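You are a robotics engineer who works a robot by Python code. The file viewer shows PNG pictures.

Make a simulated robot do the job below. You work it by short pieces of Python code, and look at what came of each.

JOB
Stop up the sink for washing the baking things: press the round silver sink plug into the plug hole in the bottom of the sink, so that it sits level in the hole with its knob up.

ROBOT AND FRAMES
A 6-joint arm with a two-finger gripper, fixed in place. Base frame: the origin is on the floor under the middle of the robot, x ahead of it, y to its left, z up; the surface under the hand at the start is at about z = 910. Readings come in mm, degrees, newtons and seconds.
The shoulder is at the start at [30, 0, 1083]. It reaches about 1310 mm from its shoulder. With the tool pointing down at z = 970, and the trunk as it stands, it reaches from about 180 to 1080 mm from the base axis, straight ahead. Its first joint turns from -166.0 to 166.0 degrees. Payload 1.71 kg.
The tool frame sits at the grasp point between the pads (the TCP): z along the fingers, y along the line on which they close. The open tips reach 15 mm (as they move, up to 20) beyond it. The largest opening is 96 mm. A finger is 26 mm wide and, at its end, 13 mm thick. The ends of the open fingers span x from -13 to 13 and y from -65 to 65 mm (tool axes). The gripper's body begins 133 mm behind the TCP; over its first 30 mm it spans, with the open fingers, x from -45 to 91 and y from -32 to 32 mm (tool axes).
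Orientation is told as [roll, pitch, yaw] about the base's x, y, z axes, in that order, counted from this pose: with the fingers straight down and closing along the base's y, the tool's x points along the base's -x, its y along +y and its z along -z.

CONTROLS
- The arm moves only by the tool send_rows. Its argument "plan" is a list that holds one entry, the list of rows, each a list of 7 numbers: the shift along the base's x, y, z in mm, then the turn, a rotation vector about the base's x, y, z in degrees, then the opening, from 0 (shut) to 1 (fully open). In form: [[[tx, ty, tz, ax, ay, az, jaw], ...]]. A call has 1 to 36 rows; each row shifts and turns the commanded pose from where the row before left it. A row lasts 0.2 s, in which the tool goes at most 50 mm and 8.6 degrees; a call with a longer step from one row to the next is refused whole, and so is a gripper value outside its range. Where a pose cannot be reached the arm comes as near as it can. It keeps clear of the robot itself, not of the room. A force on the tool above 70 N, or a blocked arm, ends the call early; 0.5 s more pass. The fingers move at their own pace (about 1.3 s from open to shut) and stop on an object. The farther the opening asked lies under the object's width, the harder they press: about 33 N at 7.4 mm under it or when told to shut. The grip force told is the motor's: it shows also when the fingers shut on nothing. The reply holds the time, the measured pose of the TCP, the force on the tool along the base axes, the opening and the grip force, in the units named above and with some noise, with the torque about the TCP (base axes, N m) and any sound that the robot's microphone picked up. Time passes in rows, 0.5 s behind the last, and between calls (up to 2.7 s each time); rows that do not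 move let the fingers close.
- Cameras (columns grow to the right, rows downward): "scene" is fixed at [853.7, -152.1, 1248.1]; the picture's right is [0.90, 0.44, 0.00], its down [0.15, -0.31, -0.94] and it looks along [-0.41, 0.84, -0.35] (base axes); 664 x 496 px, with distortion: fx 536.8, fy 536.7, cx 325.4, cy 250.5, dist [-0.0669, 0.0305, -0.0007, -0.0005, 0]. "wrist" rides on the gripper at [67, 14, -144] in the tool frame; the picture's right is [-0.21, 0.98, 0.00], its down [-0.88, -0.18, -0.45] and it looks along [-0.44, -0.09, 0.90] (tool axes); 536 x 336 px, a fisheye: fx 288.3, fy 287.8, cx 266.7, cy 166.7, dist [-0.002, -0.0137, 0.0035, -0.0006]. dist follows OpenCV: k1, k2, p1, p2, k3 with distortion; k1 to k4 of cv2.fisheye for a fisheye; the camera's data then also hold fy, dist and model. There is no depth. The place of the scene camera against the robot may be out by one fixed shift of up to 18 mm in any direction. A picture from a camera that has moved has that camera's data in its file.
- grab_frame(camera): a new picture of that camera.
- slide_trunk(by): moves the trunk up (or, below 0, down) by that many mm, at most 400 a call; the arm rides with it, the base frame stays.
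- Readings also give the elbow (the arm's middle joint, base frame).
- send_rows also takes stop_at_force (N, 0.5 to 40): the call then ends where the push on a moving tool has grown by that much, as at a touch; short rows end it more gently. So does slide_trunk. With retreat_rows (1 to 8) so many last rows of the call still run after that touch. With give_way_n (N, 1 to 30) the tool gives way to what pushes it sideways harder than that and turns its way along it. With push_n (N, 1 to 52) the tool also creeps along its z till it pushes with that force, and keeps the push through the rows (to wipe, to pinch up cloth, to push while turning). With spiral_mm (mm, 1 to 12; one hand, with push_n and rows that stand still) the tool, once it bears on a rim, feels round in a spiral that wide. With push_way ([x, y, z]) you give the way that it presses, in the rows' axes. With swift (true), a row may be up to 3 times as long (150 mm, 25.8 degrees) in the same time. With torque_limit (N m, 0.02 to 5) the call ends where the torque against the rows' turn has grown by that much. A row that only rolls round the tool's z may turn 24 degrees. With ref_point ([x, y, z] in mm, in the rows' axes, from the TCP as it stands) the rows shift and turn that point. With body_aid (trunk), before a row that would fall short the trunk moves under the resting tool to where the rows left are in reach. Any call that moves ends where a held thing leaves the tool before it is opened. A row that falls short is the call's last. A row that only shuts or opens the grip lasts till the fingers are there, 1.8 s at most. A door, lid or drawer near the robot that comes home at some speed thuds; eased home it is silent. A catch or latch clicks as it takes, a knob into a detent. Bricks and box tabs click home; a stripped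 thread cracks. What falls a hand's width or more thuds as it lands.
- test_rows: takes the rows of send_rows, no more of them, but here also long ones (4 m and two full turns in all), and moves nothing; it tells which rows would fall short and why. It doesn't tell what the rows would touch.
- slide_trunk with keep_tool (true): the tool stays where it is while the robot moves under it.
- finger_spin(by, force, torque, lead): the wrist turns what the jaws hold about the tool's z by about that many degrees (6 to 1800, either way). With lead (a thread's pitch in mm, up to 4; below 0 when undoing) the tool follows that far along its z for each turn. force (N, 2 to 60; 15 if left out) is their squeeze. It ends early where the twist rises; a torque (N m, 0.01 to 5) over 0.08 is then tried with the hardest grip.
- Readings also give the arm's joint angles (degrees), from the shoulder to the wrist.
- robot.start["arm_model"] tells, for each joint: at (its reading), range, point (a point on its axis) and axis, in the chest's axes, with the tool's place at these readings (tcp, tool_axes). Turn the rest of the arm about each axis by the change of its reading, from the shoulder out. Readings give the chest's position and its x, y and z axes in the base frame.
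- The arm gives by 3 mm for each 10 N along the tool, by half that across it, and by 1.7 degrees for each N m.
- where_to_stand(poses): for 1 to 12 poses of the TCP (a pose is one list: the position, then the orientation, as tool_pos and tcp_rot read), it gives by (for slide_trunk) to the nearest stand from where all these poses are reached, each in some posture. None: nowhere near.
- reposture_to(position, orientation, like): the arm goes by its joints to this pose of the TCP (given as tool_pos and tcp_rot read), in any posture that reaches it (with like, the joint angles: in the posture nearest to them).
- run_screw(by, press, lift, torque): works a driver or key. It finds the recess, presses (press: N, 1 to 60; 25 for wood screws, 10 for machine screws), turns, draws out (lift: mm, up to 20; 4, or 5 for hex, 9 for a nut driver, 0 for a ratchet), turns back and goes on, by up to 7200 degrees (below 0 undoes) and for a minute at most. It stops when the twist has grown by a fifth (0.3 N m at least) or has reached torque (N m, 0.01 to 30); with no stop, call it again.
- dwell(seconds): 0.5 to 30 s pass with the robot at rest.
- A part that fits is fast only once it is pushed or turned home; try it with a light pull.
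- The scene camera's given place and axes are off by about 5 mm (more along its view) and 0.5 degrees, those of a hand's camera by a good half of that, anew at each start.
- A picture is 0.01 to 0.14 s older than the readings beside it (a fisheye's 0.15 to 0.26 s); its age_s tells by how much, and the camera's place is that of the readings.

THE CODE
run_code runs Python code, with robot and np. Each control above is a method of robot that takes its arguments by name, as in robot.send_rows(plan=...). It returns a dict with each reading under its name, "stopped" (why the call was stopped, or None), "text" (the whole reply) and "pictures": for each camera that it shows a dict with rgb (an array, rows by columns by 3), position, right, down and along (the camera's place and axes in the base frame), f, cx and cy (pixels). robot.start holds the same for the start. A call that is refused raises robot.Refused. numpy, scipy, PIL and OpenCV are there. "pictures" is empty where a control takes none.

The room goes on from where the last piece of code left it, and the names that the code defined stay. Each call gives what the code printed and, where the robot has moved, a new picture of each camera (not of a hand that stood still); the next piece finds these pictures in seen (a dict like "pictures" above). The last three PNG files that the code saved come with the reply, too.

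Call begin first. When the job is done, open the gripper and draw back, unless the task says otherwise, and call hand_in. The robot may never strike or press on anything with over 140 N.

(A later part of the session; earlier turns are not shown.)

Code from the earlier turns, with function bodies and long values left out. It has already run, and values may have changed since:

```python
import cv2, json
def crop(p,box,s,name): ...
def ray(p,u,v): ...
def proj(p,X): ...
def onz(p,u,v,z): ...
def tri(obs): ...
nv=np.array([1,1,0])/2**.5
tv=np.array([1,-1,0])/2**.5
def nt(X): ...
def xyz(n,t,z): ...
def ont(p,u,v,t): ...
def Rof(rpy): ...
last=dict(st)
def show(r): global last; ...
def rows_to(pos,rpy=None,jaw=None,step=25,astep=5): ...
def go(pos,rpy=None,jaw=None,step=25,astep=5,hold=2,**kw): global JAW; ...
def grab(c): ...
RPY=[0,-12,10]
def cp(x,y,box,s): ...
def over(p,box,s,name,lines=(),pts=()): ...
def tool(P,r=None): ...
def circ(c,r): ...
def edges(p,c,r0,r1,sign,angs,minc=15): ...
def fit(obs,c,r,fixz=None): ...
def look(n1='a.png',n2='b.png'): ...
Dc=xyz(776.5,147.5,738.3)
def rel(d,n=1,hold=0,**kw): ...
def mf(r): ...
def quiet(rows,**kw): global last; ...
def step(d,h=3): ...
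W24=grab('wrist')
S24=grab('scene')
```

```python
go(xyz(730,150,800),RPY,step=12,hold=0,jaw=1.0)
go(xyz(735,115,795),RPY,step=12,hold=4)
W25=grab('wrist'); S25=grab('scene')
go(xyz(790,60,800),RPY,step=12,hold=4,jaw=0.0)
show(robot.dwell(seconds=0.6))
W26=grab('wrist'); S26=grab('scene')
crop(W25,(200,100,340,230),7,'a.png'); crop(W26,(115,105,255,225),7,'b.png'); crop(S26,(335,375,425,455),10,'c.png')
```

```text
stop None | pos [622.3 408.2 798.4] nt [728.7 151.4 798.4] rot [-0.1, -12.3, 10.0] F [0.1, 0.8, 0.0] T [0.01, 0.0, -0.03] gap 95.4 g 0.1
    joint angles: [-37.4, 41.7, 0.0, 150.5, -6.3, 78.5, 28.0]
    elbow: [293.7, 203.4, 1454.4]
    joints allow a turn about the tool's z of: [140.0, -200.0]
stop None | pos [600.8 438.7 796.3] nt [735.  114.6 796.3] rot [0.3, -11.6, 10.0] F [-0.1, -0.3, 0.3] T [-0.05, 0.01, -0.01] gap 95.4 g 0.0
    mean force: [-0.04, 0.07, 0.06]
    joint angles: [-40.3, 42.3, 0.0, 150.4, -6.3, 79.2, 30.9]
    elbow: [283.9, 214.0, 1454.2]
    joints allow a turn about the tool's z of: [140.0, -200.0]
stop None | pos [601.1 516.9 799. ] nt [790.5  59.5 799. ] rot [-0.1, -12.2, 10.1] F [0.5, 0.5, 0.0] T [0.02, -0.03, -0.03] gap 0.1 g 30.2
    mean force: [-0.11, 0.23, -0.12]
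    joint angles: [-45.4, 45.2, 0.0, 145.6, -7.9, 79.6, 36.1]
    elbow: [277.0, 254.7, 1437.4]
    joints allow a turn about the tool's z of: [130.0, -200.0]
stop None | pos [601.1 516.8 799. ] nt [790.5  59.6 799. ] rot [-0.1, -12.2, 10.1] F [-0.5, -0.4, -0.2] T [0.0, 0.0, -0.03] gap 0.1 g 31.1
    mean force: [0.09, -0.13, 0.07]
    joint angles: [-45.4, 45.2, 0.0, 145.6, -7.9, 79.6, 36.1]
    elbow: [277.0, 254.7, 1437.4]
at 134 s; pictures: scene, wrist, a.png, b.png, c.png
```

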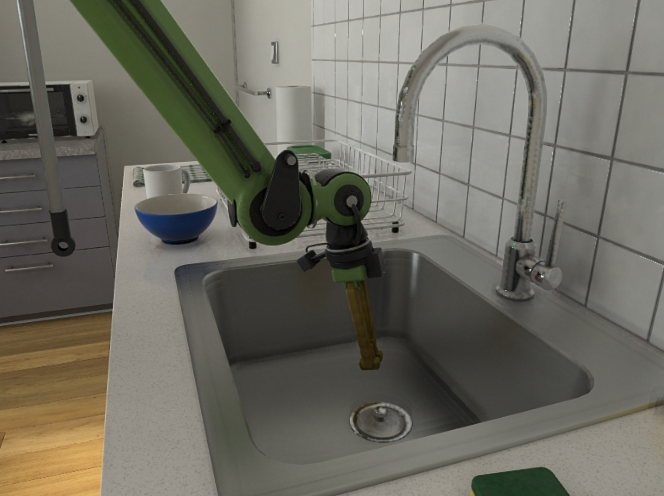

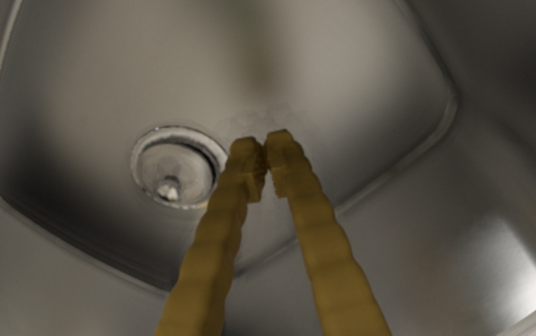

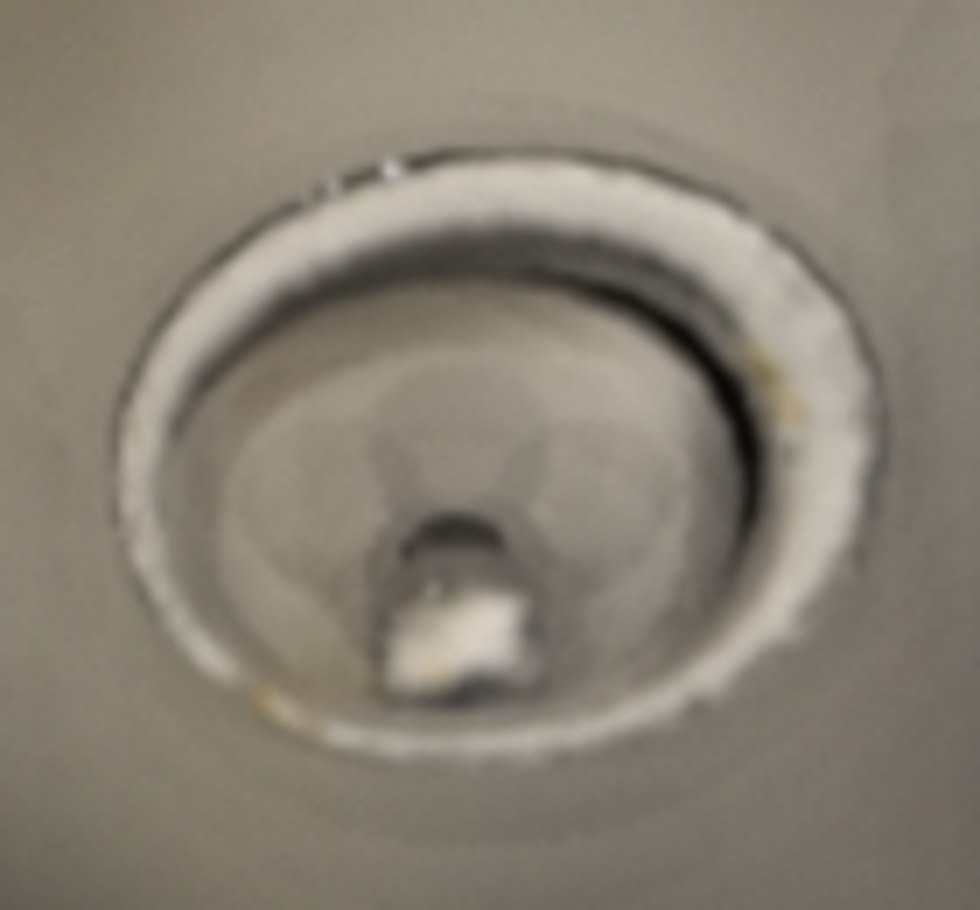

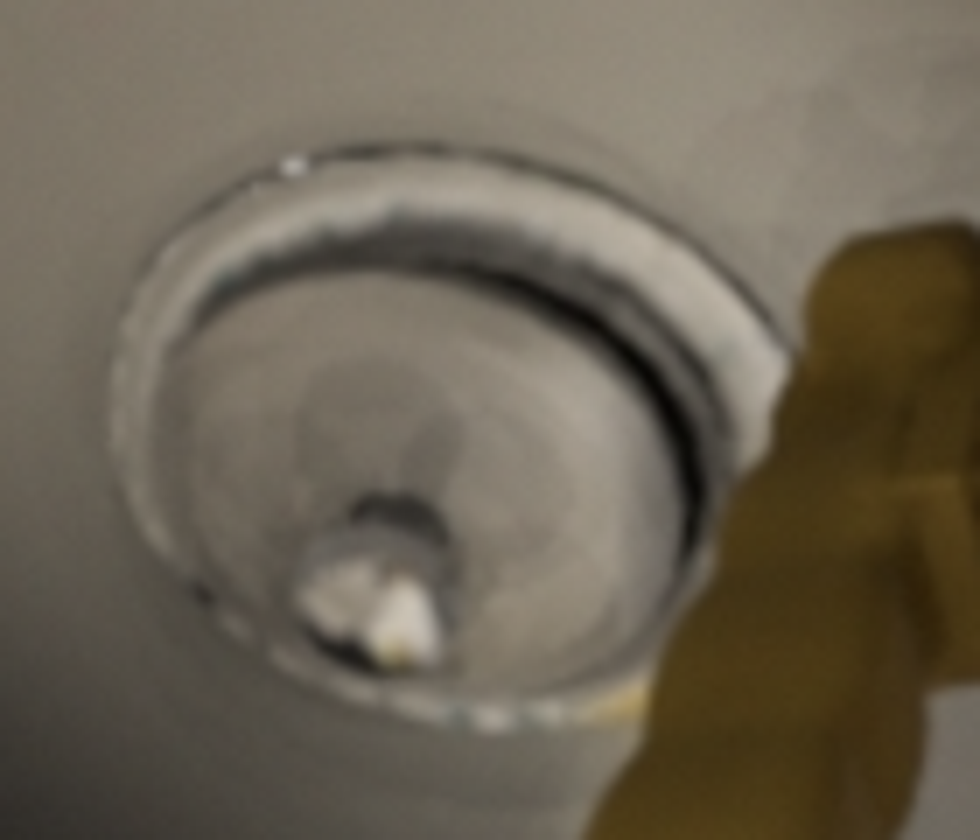

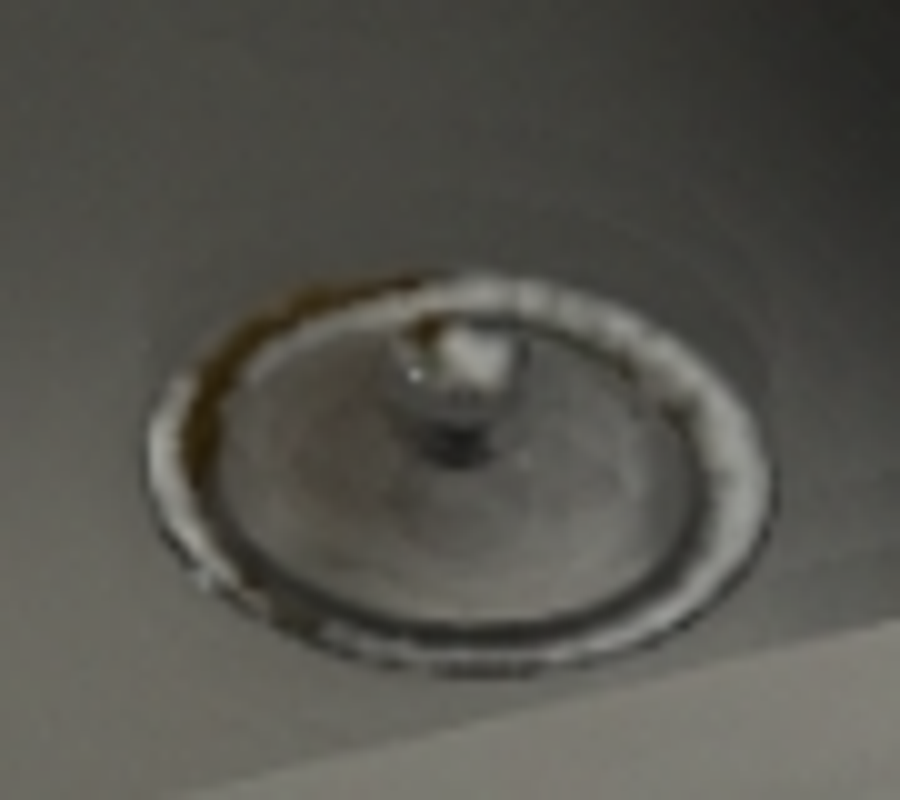

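```python
views={
'W25':(W25,(200,100,340,230),7,
 [(115,490),(135,375),(200,280),(300,205),(430,155),(540,150),(680,180),(790,255),(865,350),(885,440),(865,545),(795,635),(700,700),(540,755),(400,760),(260,715),(160,610)],
 [(155,500),(175,440),(230,355),(330,290),(450,277),(570,292),(660,335),(720,400),(745,480),(735,550),(560,720),(440,730),(330,715),(230,660),(175,580)]),
'W26':(W26,(115,105,255,225),7,
 [(110,420),(125,320),(190,220),(293,165),(420,147),(560,175),(690,250),(780,345),(640,722),(490,730),(350,703),(200,600),(130,510)],
 [(148,430),(165,360),(230,300),(340,268),(450,275),(560,325),(640,405),(683,500),(680,570),(600,680),(500,697),(400,685),(200,560)]),
'W24':(W24,(290,25,425,160),7,
 [(58,520),(85,380),(160,255),(300,125),(500,70),(650,95),(790,200),(868,380),(850,520),(800,630),(640,790),(560,822),(240,815),(120,710)],
 [(120,520),(135,420),(210,310),(330,232),(460,208),(590,240),(690,320),(742,450),(730,570),(650,720),(560,785),(200,735),(135,640)]),
'S26':(S26,(335,375,425,455),10,
 [(143,450),(175,375),(290,285),(450,268),(620,305),(735,385),(777,480),(745,570),(640,645),(490,673),(330,650),(210,580)],
 [(218,470),(245,385),(330,330),(450,315),(560,340),(650,395),(695,480),(675,545),(590,605),(480,622),(370,605),(270,555)])}
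def joint(views):
    obs=[]
    for k,(p,b,s,F,P) in views.items():
        c,r,m=fit([(p,np.array([cp(x,y,b,s) for x,y in F]))],Dc,45,738.0)
        c2,r2,m2=fit([(p,np.array([cp(x,y,b,s) for x,y in P]))],Dc,33,738.0)
        d=c2-p['position']; d=d/-d[2]
        print(k,'flange',nt(c),round(r,1),'plug',nt(c2-c),round(r2,1),'ray',nt(d)[:2].round(2).tolist())
        obs.append((nt(c2-c)[:2]*45.3/r,nt(d)[:2]))
    A=np.concatenate([np.c_[np.eye(2),d] for o,d in obs]); b=np.concatenate([o for o,d in obs])
    x=np.linalg.lstsq(A,b,rcond=None)[0]; print('offset n,t, height',x,'res',A@x-b); return x
x=joint(views)
```

```text
W25 flange [776.7 147.9 738. ] 45.4 plug [-1.   7.4  0. ] 35.1 ray [0.59, 0.57]
W26 flange [778.5 149.8 738. ] 46.2 plug [-2.4  7.5  0. ] 35.0 ray [0.29, 0.88]
W24 flange [775.6 146.3 738. ] 45.0 plug [0.3 6.2 0. ] 35.1 ray [0.59, 0.07]
S26 flange [784.2 119.3 738. ] 46.9 plug [-0.8  0.7  0. ] 35.4 ray [0.56, -1.16]
offset n,t, height [-2.8  5.1  3.6] res [ 0.3 -0.3  0.6  0.9 -0.9 -0.9  0.   0.3]
at 134 s; pictures: none, as the robot has not moved
```

```python
go(xyz(769.5,149,802),RPY,step=12,hold=3,jaw=0.42)
go(xyz(769.5,149.3,771),RPY,step=4,hold=3,stop_at_force=3)
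W27,S27=look()
```

```text
stop None | pos [648.9 438.2 802.5] nt [768.7 149.  802.5] rot [0.0, -12.1, 10.1] F [0.6, 0.7, 0.4] T [-0.01, -0.03, 0.04] gap 40.1 g 0.0
    mean force: [-0.21, -0.18, 0.1]
    joint angles: [-37.9, 43.6, 0.0, 146.6, -6.4, 78.7, 28.6]
    elbow: [301.0, 210.8, 1442.4]
    joints allow a turn about the tool's z of: [140.0, -200.0]
stop None | pos [650.  438.5 771.4] nt [769.7 149.6 771.4] rot [0.0, -12.1, 10.1] F [0.2, 1.0, -0.3] T [0.01, 0.0, 0.02] gap 40.1 g 0.1
    mean force: [0.16, 0.19, -0.21]
    joint angles: [-37.9, 47.0, 0.0, 149.4, -6.4, 78.7, 28.6]
    elbow: [316.7, 222.9, 1423.7]
    joints allow a turn about the tool's z of: [140.0, -200.0]
at 139 s; pictures: scene, wrist, a.png, b.png
```

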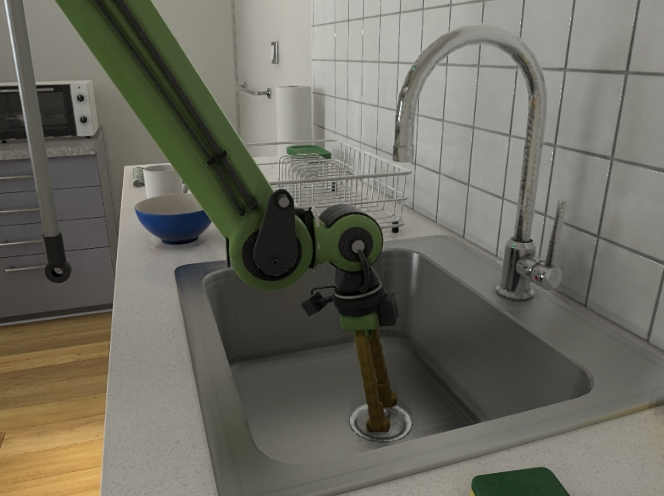

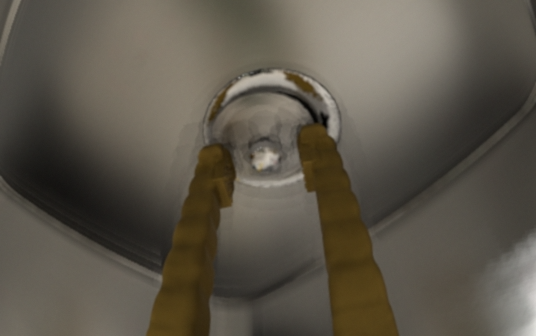

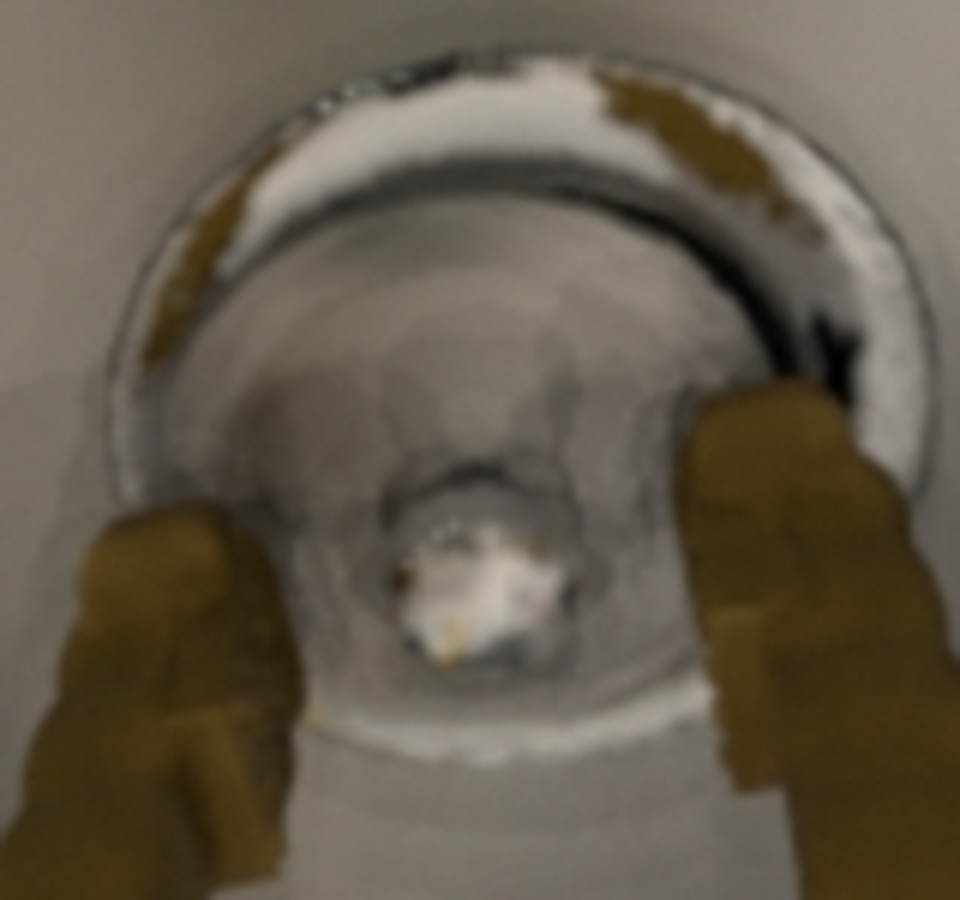

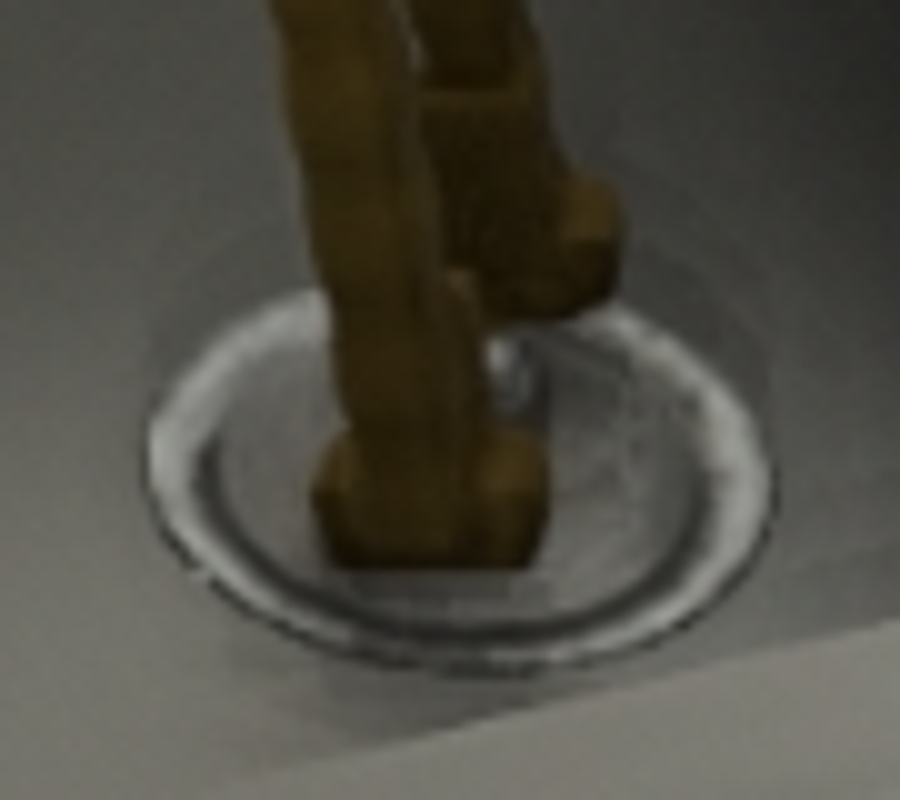

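```python
JAW=0.0
quiet([[0,0,0,0,0,0,j] for j in (0.3,0.24,0.18,0.1,0.0,0.0,0.0,0.0)])
step([0,0,2.0])
step(xyz(3.0,-5.2,0),4)
W28,S28=look()
```

```text
[771.3 149.6 770.6] [-0.1, -12.0, 9.7] F [-0.2 -0.   0.1] T [-0.02, 0.01, -0.02] 20.5 []
[770.3 149.6 772.4] [-0.1, -12.0, 9.7] F [ 0.2 -0.1 -0.3] T [-0.03, 0.01, 0.06] 20.5 []
[772.3 144.2 772. ] [-0.1, -12.0, 9.7] F [-0.  -0.4 -0.6] T [-0.01, 0.0, 0.0] 20.5 []
at 144 s; pictures: scene, wrist, a.png, b.png
```

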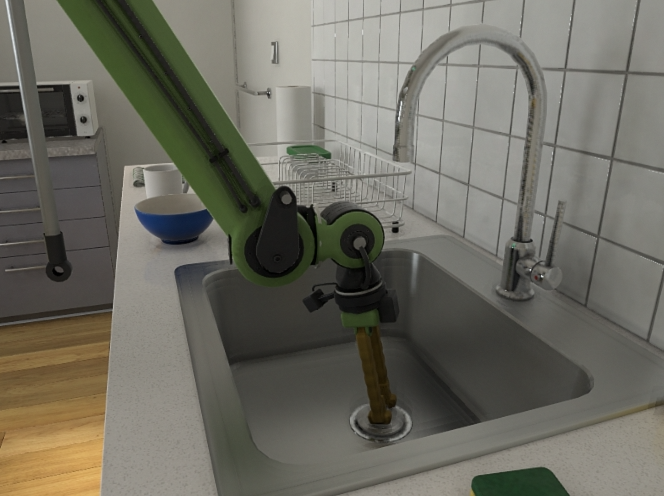

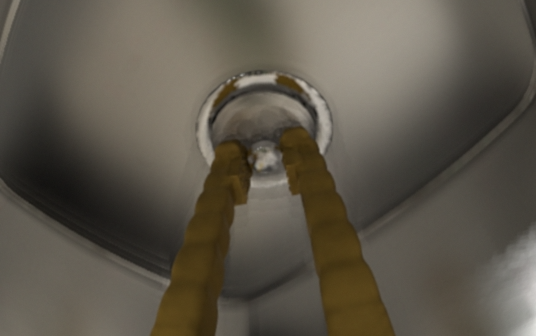

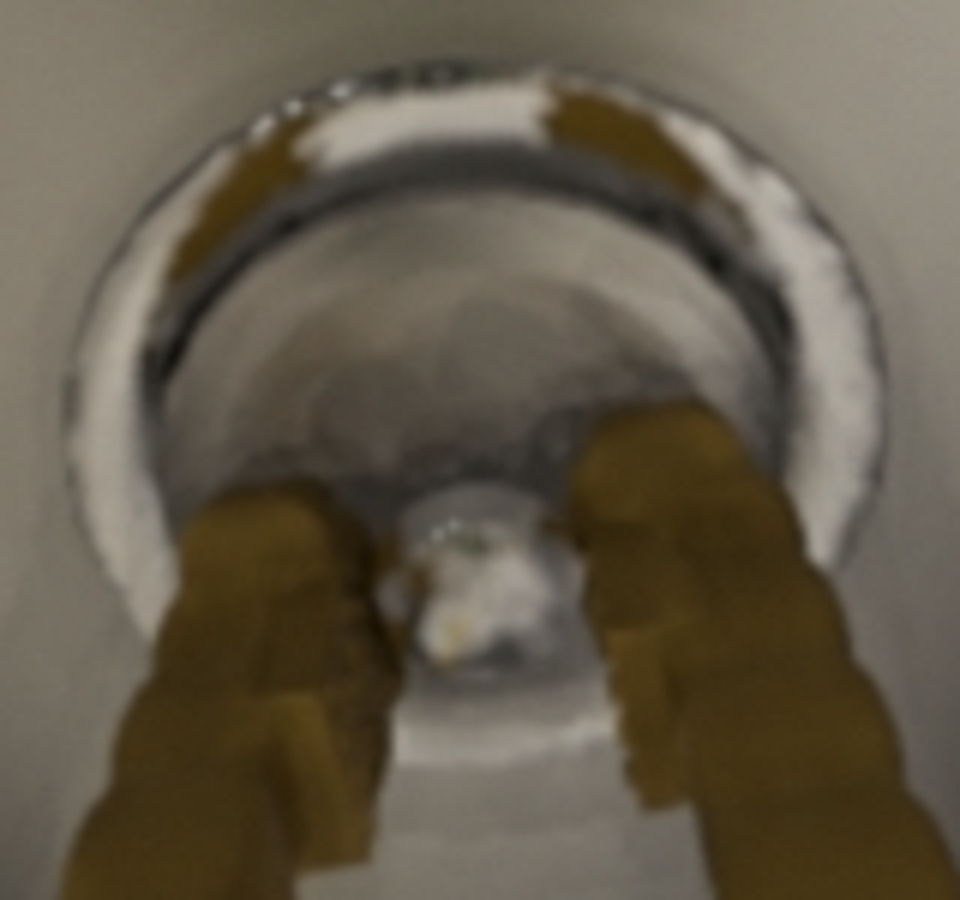

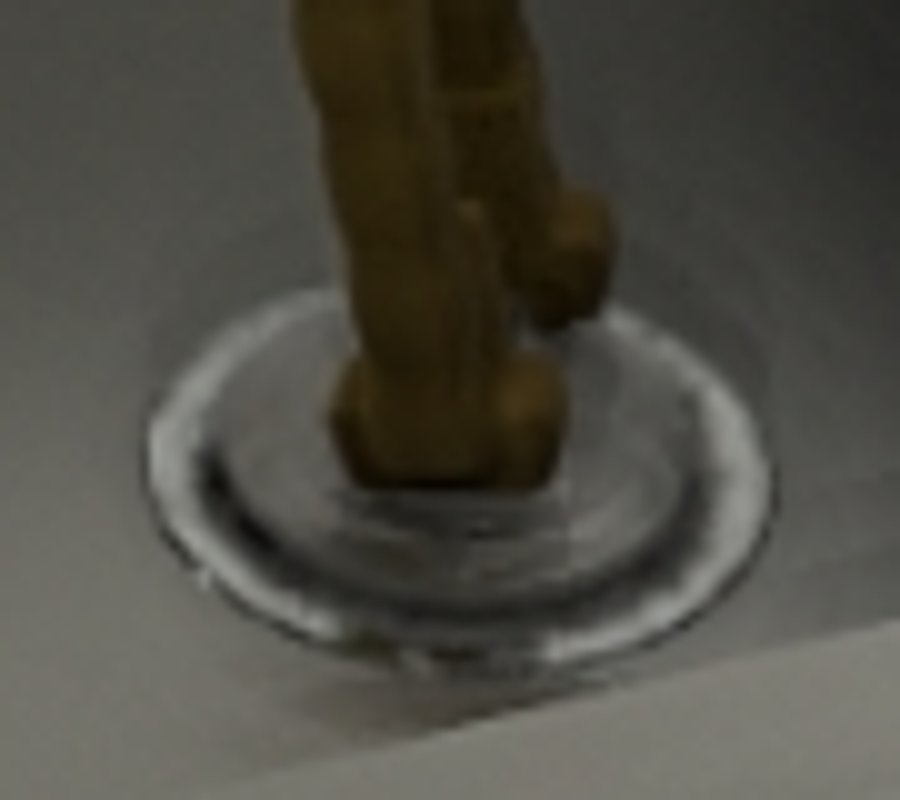

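```python
rel([0,0,-4],6,0,stop_at_force=3)
r=show(robot.send_rows(plan=[[[0,0,0,0,0,0,0.0]]*5],push_n=11,spiral_mm=4,push_way=[0,0,-1]))
W29,S29=look()
```

```text
stop stopped in row 5: the force on the tool changed by as much as was asked; the commanded pose now lies on the row's line, as far along as the tool got | pos [648.6 444.9 771. ] nt [773.2 144.  771. ] rot [-0.1, -12.0, 9.7] F [-0.6, 0.0, 0.3] T [0.01, -0.03, -0.01] gap 20.5 g 32.5
    joint angles: [-38.3, 47.2, 0.0, 149.0, -6.4, 79.0, 29.3]
    elbow: [315.9, 226.6, 1422.9]
    joints allow a turn about the tool's z of: [140.0, -200.0]
    stopped in row 5: the force on the tool changed by as much as was asked; the commanded pose now lies on the row's line, as far along as the tool got
stop None | pos [650.  445.2 770.4] nt [774.4 144.8 770.4] rot [0.3, -11.9, 9.4] F [0.1, 4.7, 6.5] T [-0.03, 0.03, -0.06] gap 20.1 g 31.4
    mean force: [0.29, 0.08, 7.42]
    joint angles: [-38.2, 47.3, 0.0, 149.1, -6.1, 78.8, 29.2]
    elbow: [316.9, 226.3, 1421.9]
    joints allow a turn about the tool's z of: [140.0, -200.0]
    the tool went since the first touch: [1.2, -0.2, -0.7]
at 162 s; pictures: scene, wrist, a.png, b.png
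```

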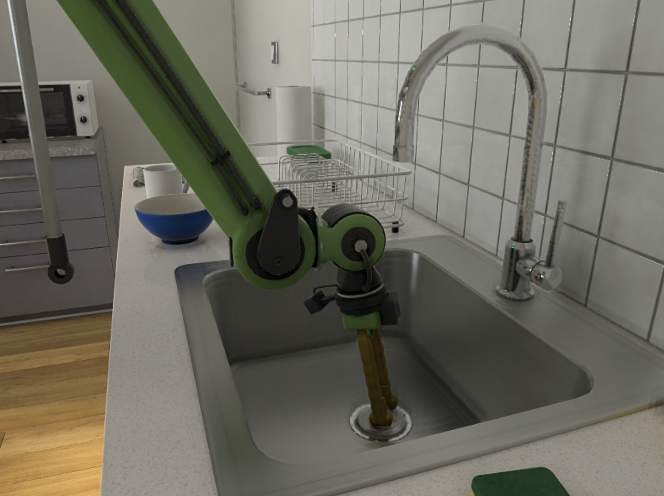

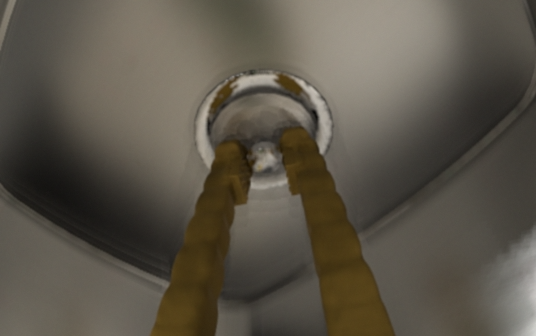

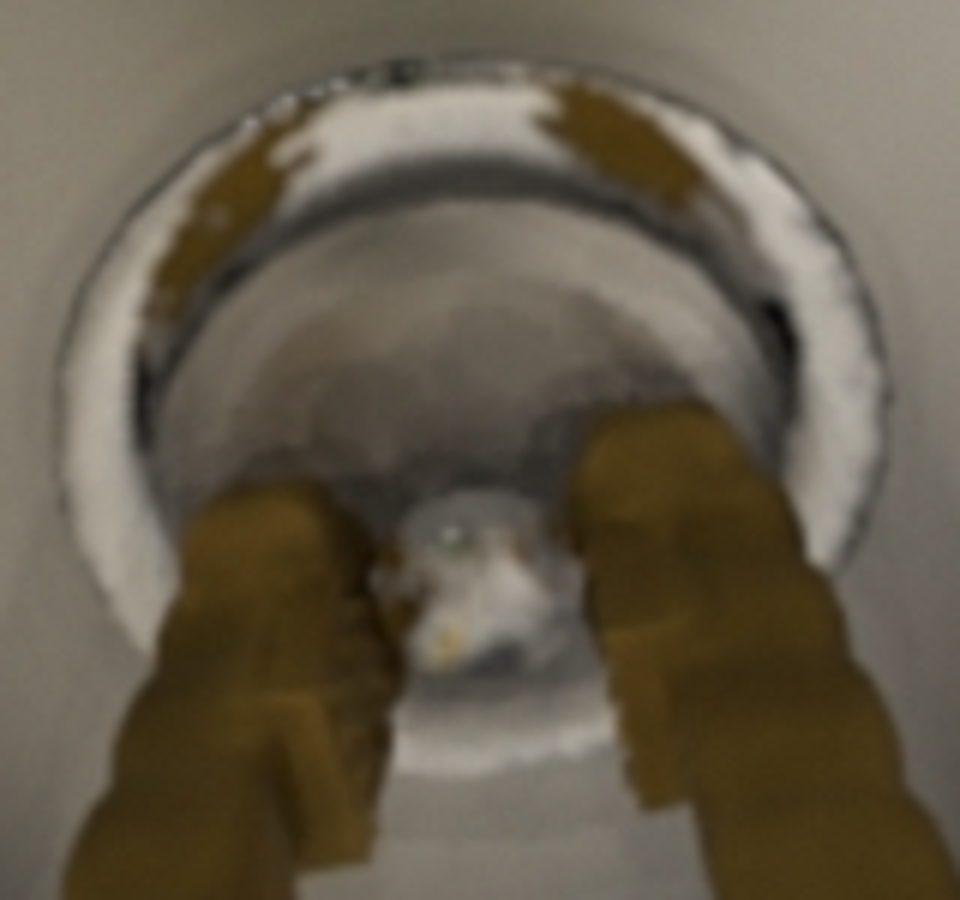

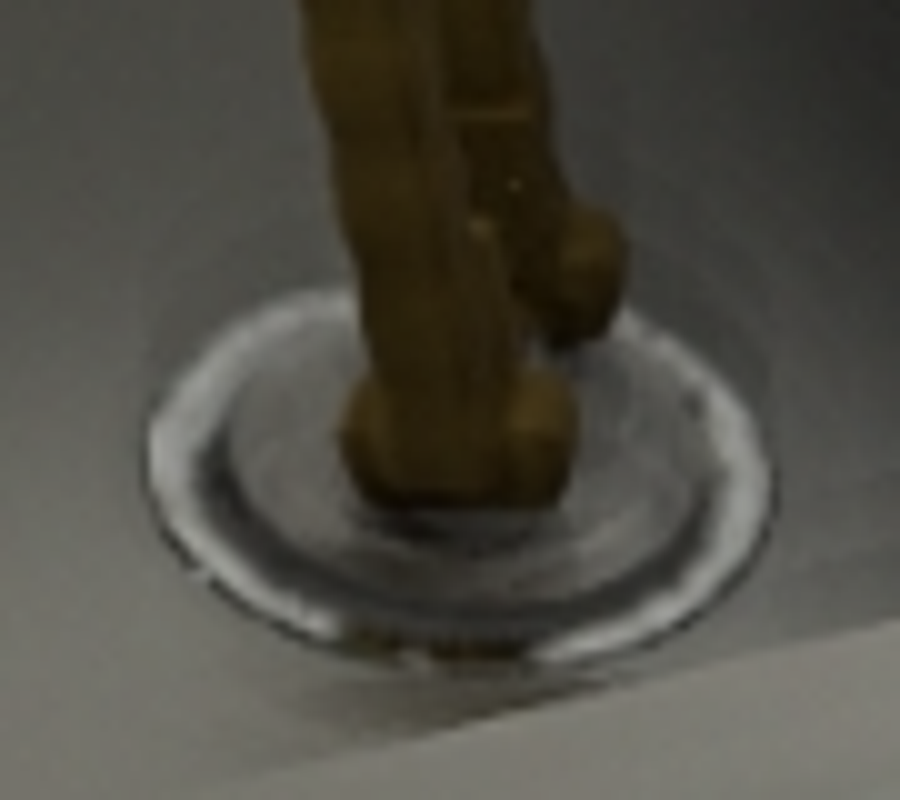

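```python
step([0,0,3.5])
step(xyz(-1.0,-0.4,0))
rel([0,0,-4],8,0,stop_at_force=2.5)
step([0,0,0])
W30,S30=look('c.png','b.png')
JAW=0.45
quiet([[0,0,0,0,0,0,j] for j in (0.15,0.2,0.25,0.3,0.38,0.45,0.45,0.45)])
go(np.array(last['tool_pos'])+[0,0,26],RPY,step=7,hold=3)
W31,S31=look()
```

```text
[773.2 146.9 770.5] [0.3, -11.9, 9.5] F [ 0.  -0.1 -0.4] T [-0.01, 0.0, -0.01] 20.1 []
[773.2 146.9 770.6] [0.3, -11.9, 9.5] F [ 0.  -0.  -0.2] T [-0.01, -0.02, -0.02] 20.1 []
stop stopped in row 4: the force on the tool changed by as much as was asked; the commanded pose now lies on the row's line, as far along as the tool got | pos [650.5 442.8 771.1] nt [773.1 146.9 771.1] rot [0.2, -11.9, 9.5] F [0.4, -0.5, 1.5] T [-0.02, -0.01, -0.04] gap 20.1 g 31.6
    joint angles: [-38.1, 47.2, 0.0, 149.1, -6.1, 78.9, 29.0]
    elbow: [315.3, 226.5, 1420.1]
    joints allow a turn about the tool's z of: [140.0, -200.0]
    stopped in row 4: the force on the tool changed by as much as was asked; the commanded pose now lies on the row's line, as far along as the tool got
[773.  146.2 771.2] [0.2, -11.9, 9.5] F [ 0.  -0.3  0.3] T [0.0, -0.02, 0.02] 20.1 []
[772.8 146.7 770.9] [-0.1, -11.9, 9.7] F [ 0.  -0.2  0.1] T [-0.02, 0.02, -0.02] 42.8 []
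stop None | pos [648.1 442.8 796.8] nt [771.4 145.2 796.8] rot [-0.2, -11.9, 9.7] F [1.0, 0.0, -0.2] T [0.02, -0.01, 0.0] gap 42.8 g 0.0
    mean force: [-0.02, 0.04, 0.24]
    joint angles: [-38.3, 44.6, 0.0, 146.9, -6.4, 78.9, 29.2]
    elbow: [303.1, 215.5, 1436.5]
    joints allow a turn about the tool's z of: [140.0, -200.0]
at 170 s; pictures: scene, wrist, c.png, a.png, b.png
```

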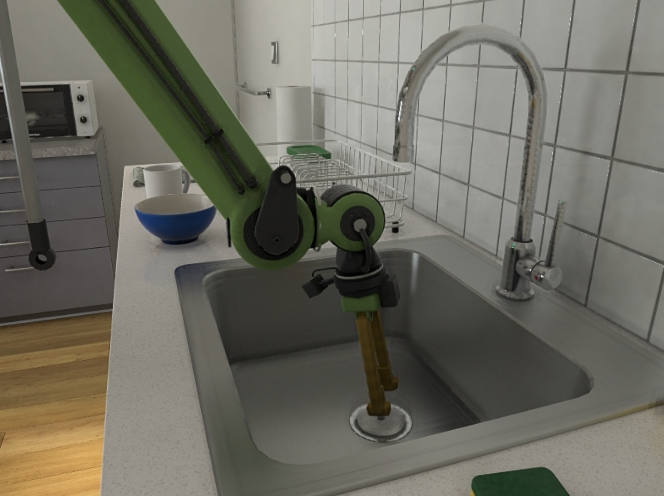

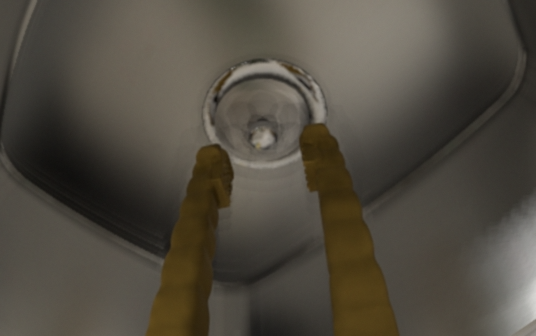

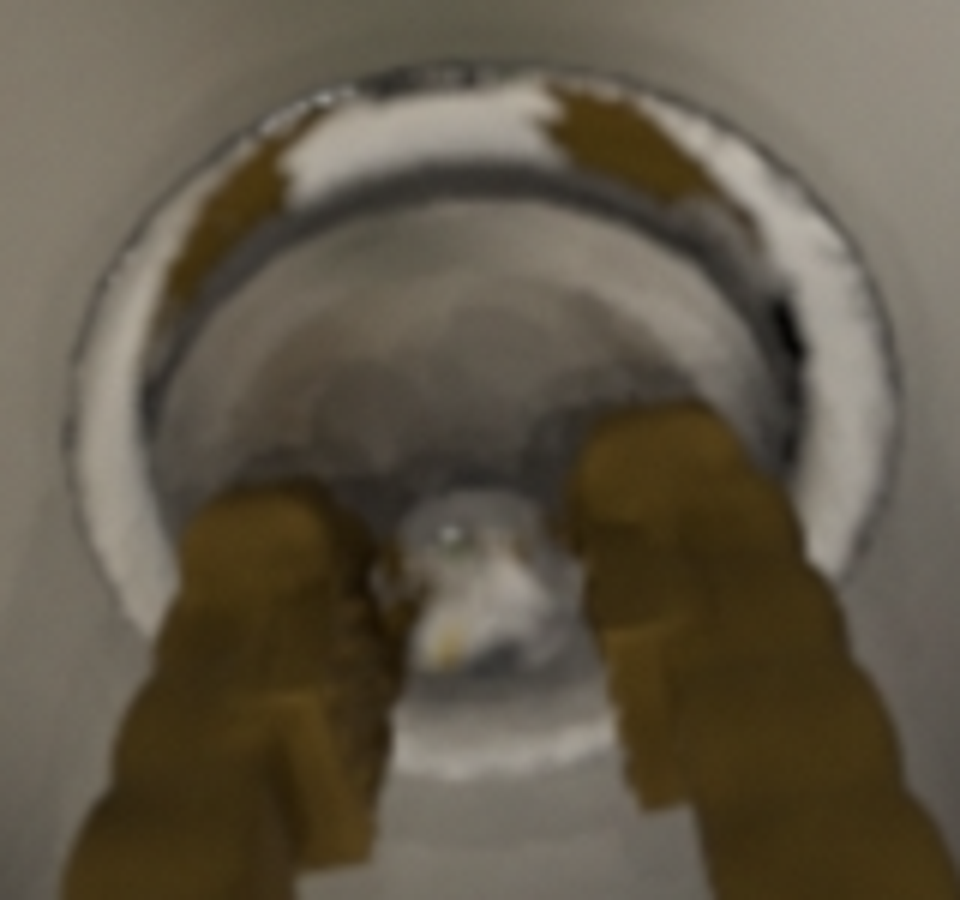

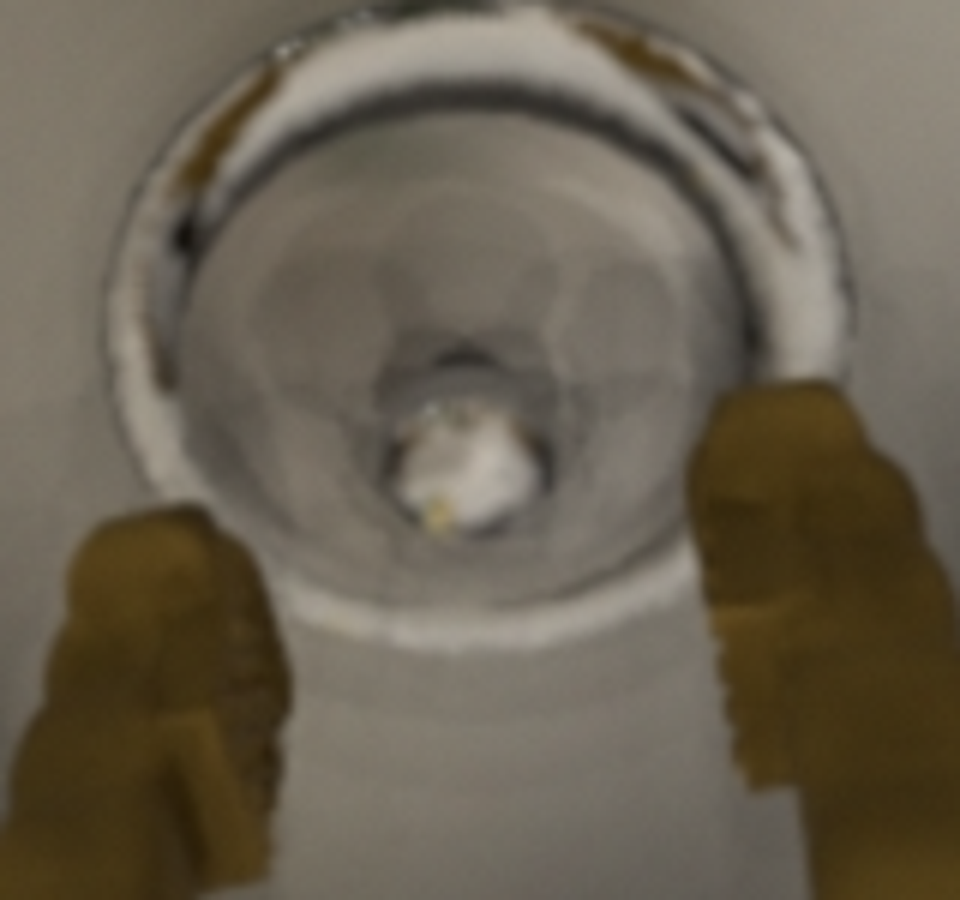

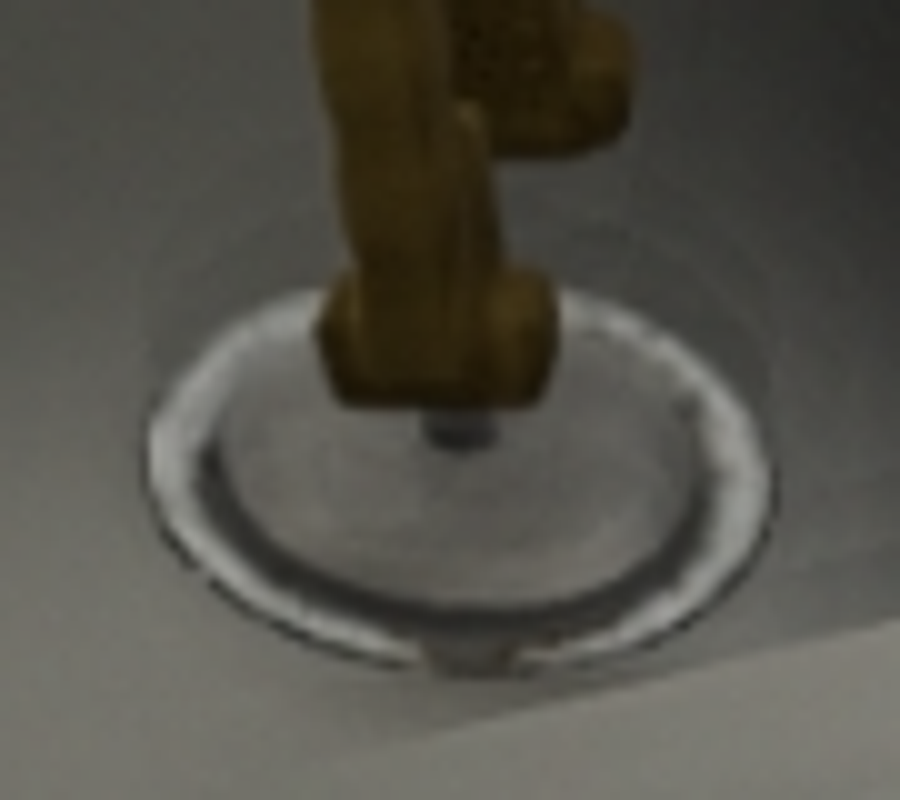

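```python
def flx(W):
    g=cv2.GaussianBlur(W['rgb'].astype(np.float32).mean(2),(0,0),0.7)
    out=[]
    for v in range(122,132):
        row=g[v]; l=188+np.argmin((row[188:203]-0.5*(row[186:201]+row[190:205]))); r=326+np.argmin((row[326:345]-0.5*(row[324:343]+row[328:347]))); out.append((l+r)/2)
    return (np.median(out)+.5-185)*6
print('before',flx(W30),flx(W28),flx(W29))
go(xyz(773,144.2,771.5),RPY,step=5,hold=4,stop_at_force=3)
W32,S32=look(); print(flx(W32))
```

```text
before 486.0 477.0 471.0
stop None | pos [649.5 443.8 771.3] nt [773.1 145.5 771.3] rot [0.4, -12.0, 10.2] F [-0.5, -0.3, 0.3] T [-0.01, -0.04, 0.0] gap 42.8 g 0.2
    mean force: [0.1, 0.21, 0.0]
    joint angles: [-38.1, 47.1, 0.0, 149.2, -5.9, 78.4, 28.5]
    elbow: [316.3, 225.5, 1427.6]
    joints allow a turn about the tool's z of: [140.0, -200.0]
471.0
at 173 s; pictures: scene, wrist, a.png, b.png
```

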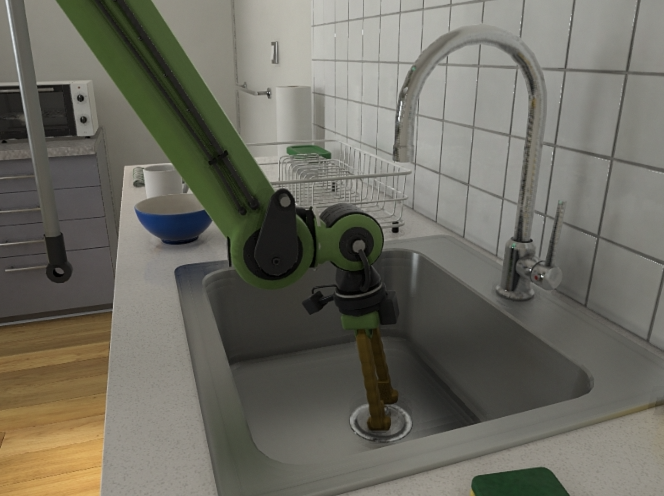

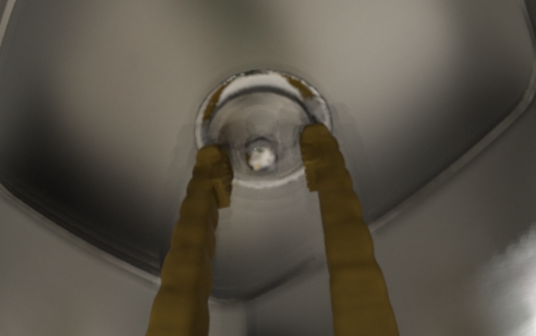

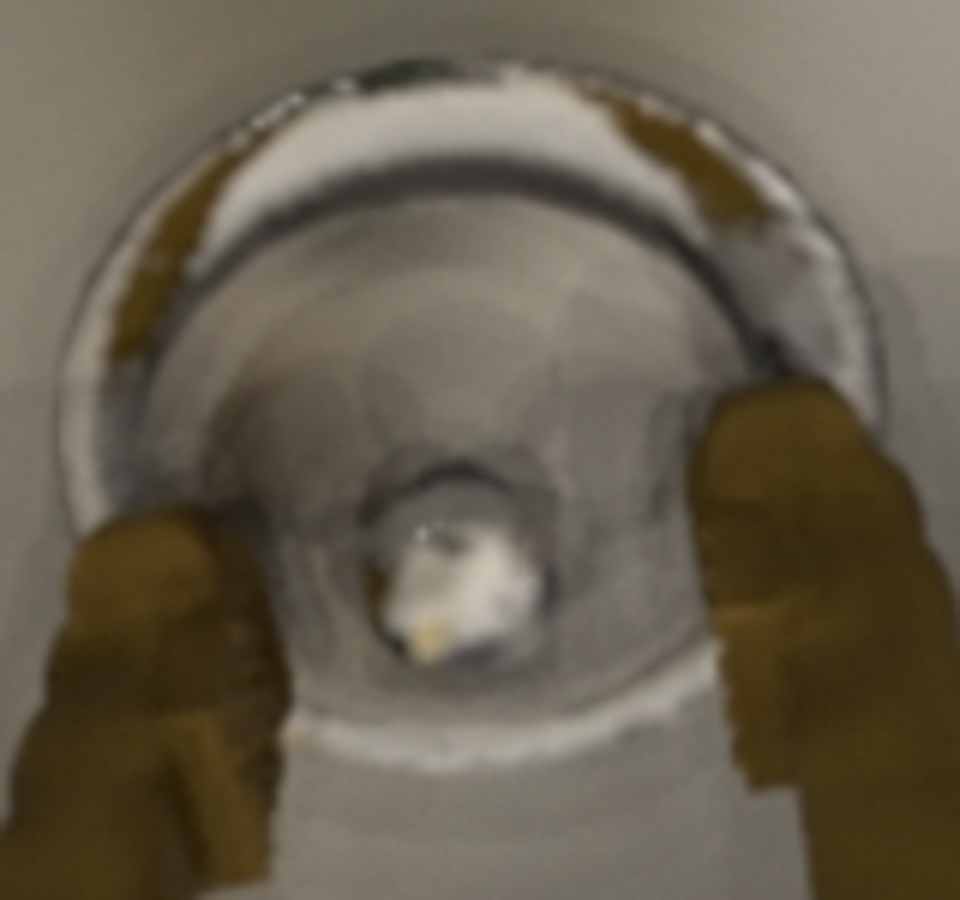

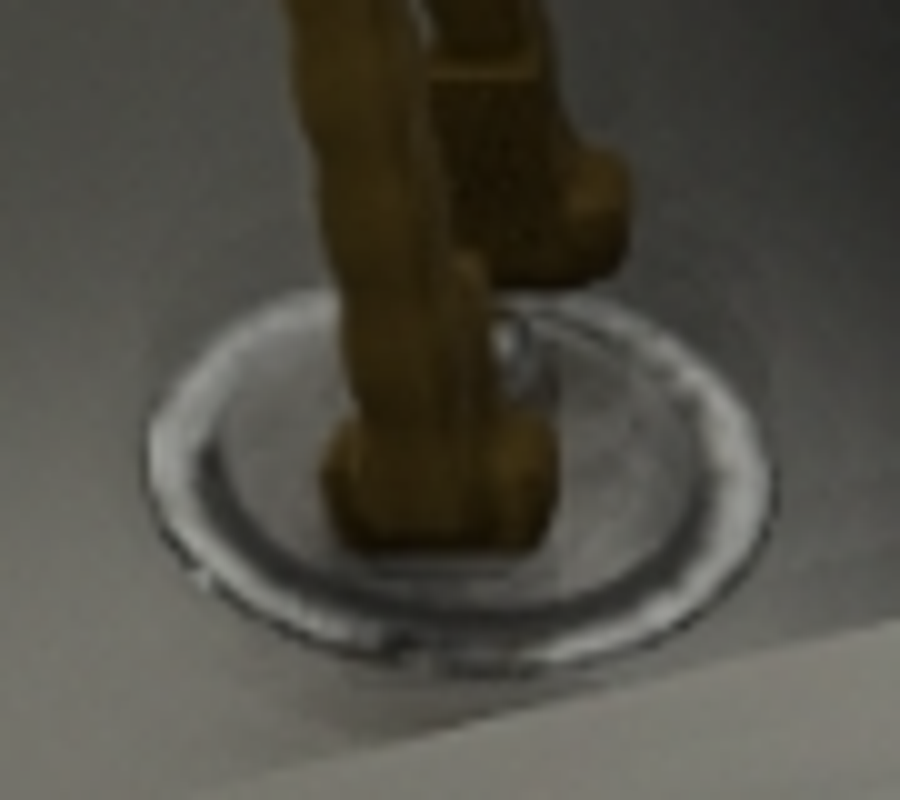

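```python
JAW=0.0
quiet([[0,0,0,0,0,0,j] for j in (0.33,0.27,0.22,0.18,0.14,0.1,0.1,0.1)])
W33,S33=look('c.png','b.png'); print(flx(W33))
JAW=0.45
quiet([[0,0,0,0,0,0,j] for j in (0.15,0.2,0.25,0.3,0.38,0.45,0.45,0.45)])
go(xyz(770,142.8,803),RPY,step=7,hold=3)
W34,S34=look()
```

```text
[773.2 145.5 771. ] [0.1, -12.0, 10.3] F [-0.  -0.2  0.1] T [0.0, 0.0, 0.01] 19.8 []
474.0
[774.  145.2 771.5] [0.3, -12.0, 10.2] F [-0.1 -0.   0.2] T [-0.03, 0.02, 0.02] 43.3 []
stop None | pos [644.4 443.3 803. ] nt [769.1 142.2 803. ] rot [-0.3, -12.1, 10.4] F [0.4, -0.5, 0.1] T [0.02, -0.01, 0.0] gap 43.3 g 0.1
    mean force: [-0.28, 0.29, 0.23]
    joint angles: [-38.5, 43.7, 0.0, 146.6, -6.5, 78.8, 28.8]
    elbow: [299.6, 215.4, 1444.8]
    joints allow a turn about the tool's z of: [140.0, -200.0]
at 180 s; pictures: scene, wrist, c.png, a.png, b.png
```

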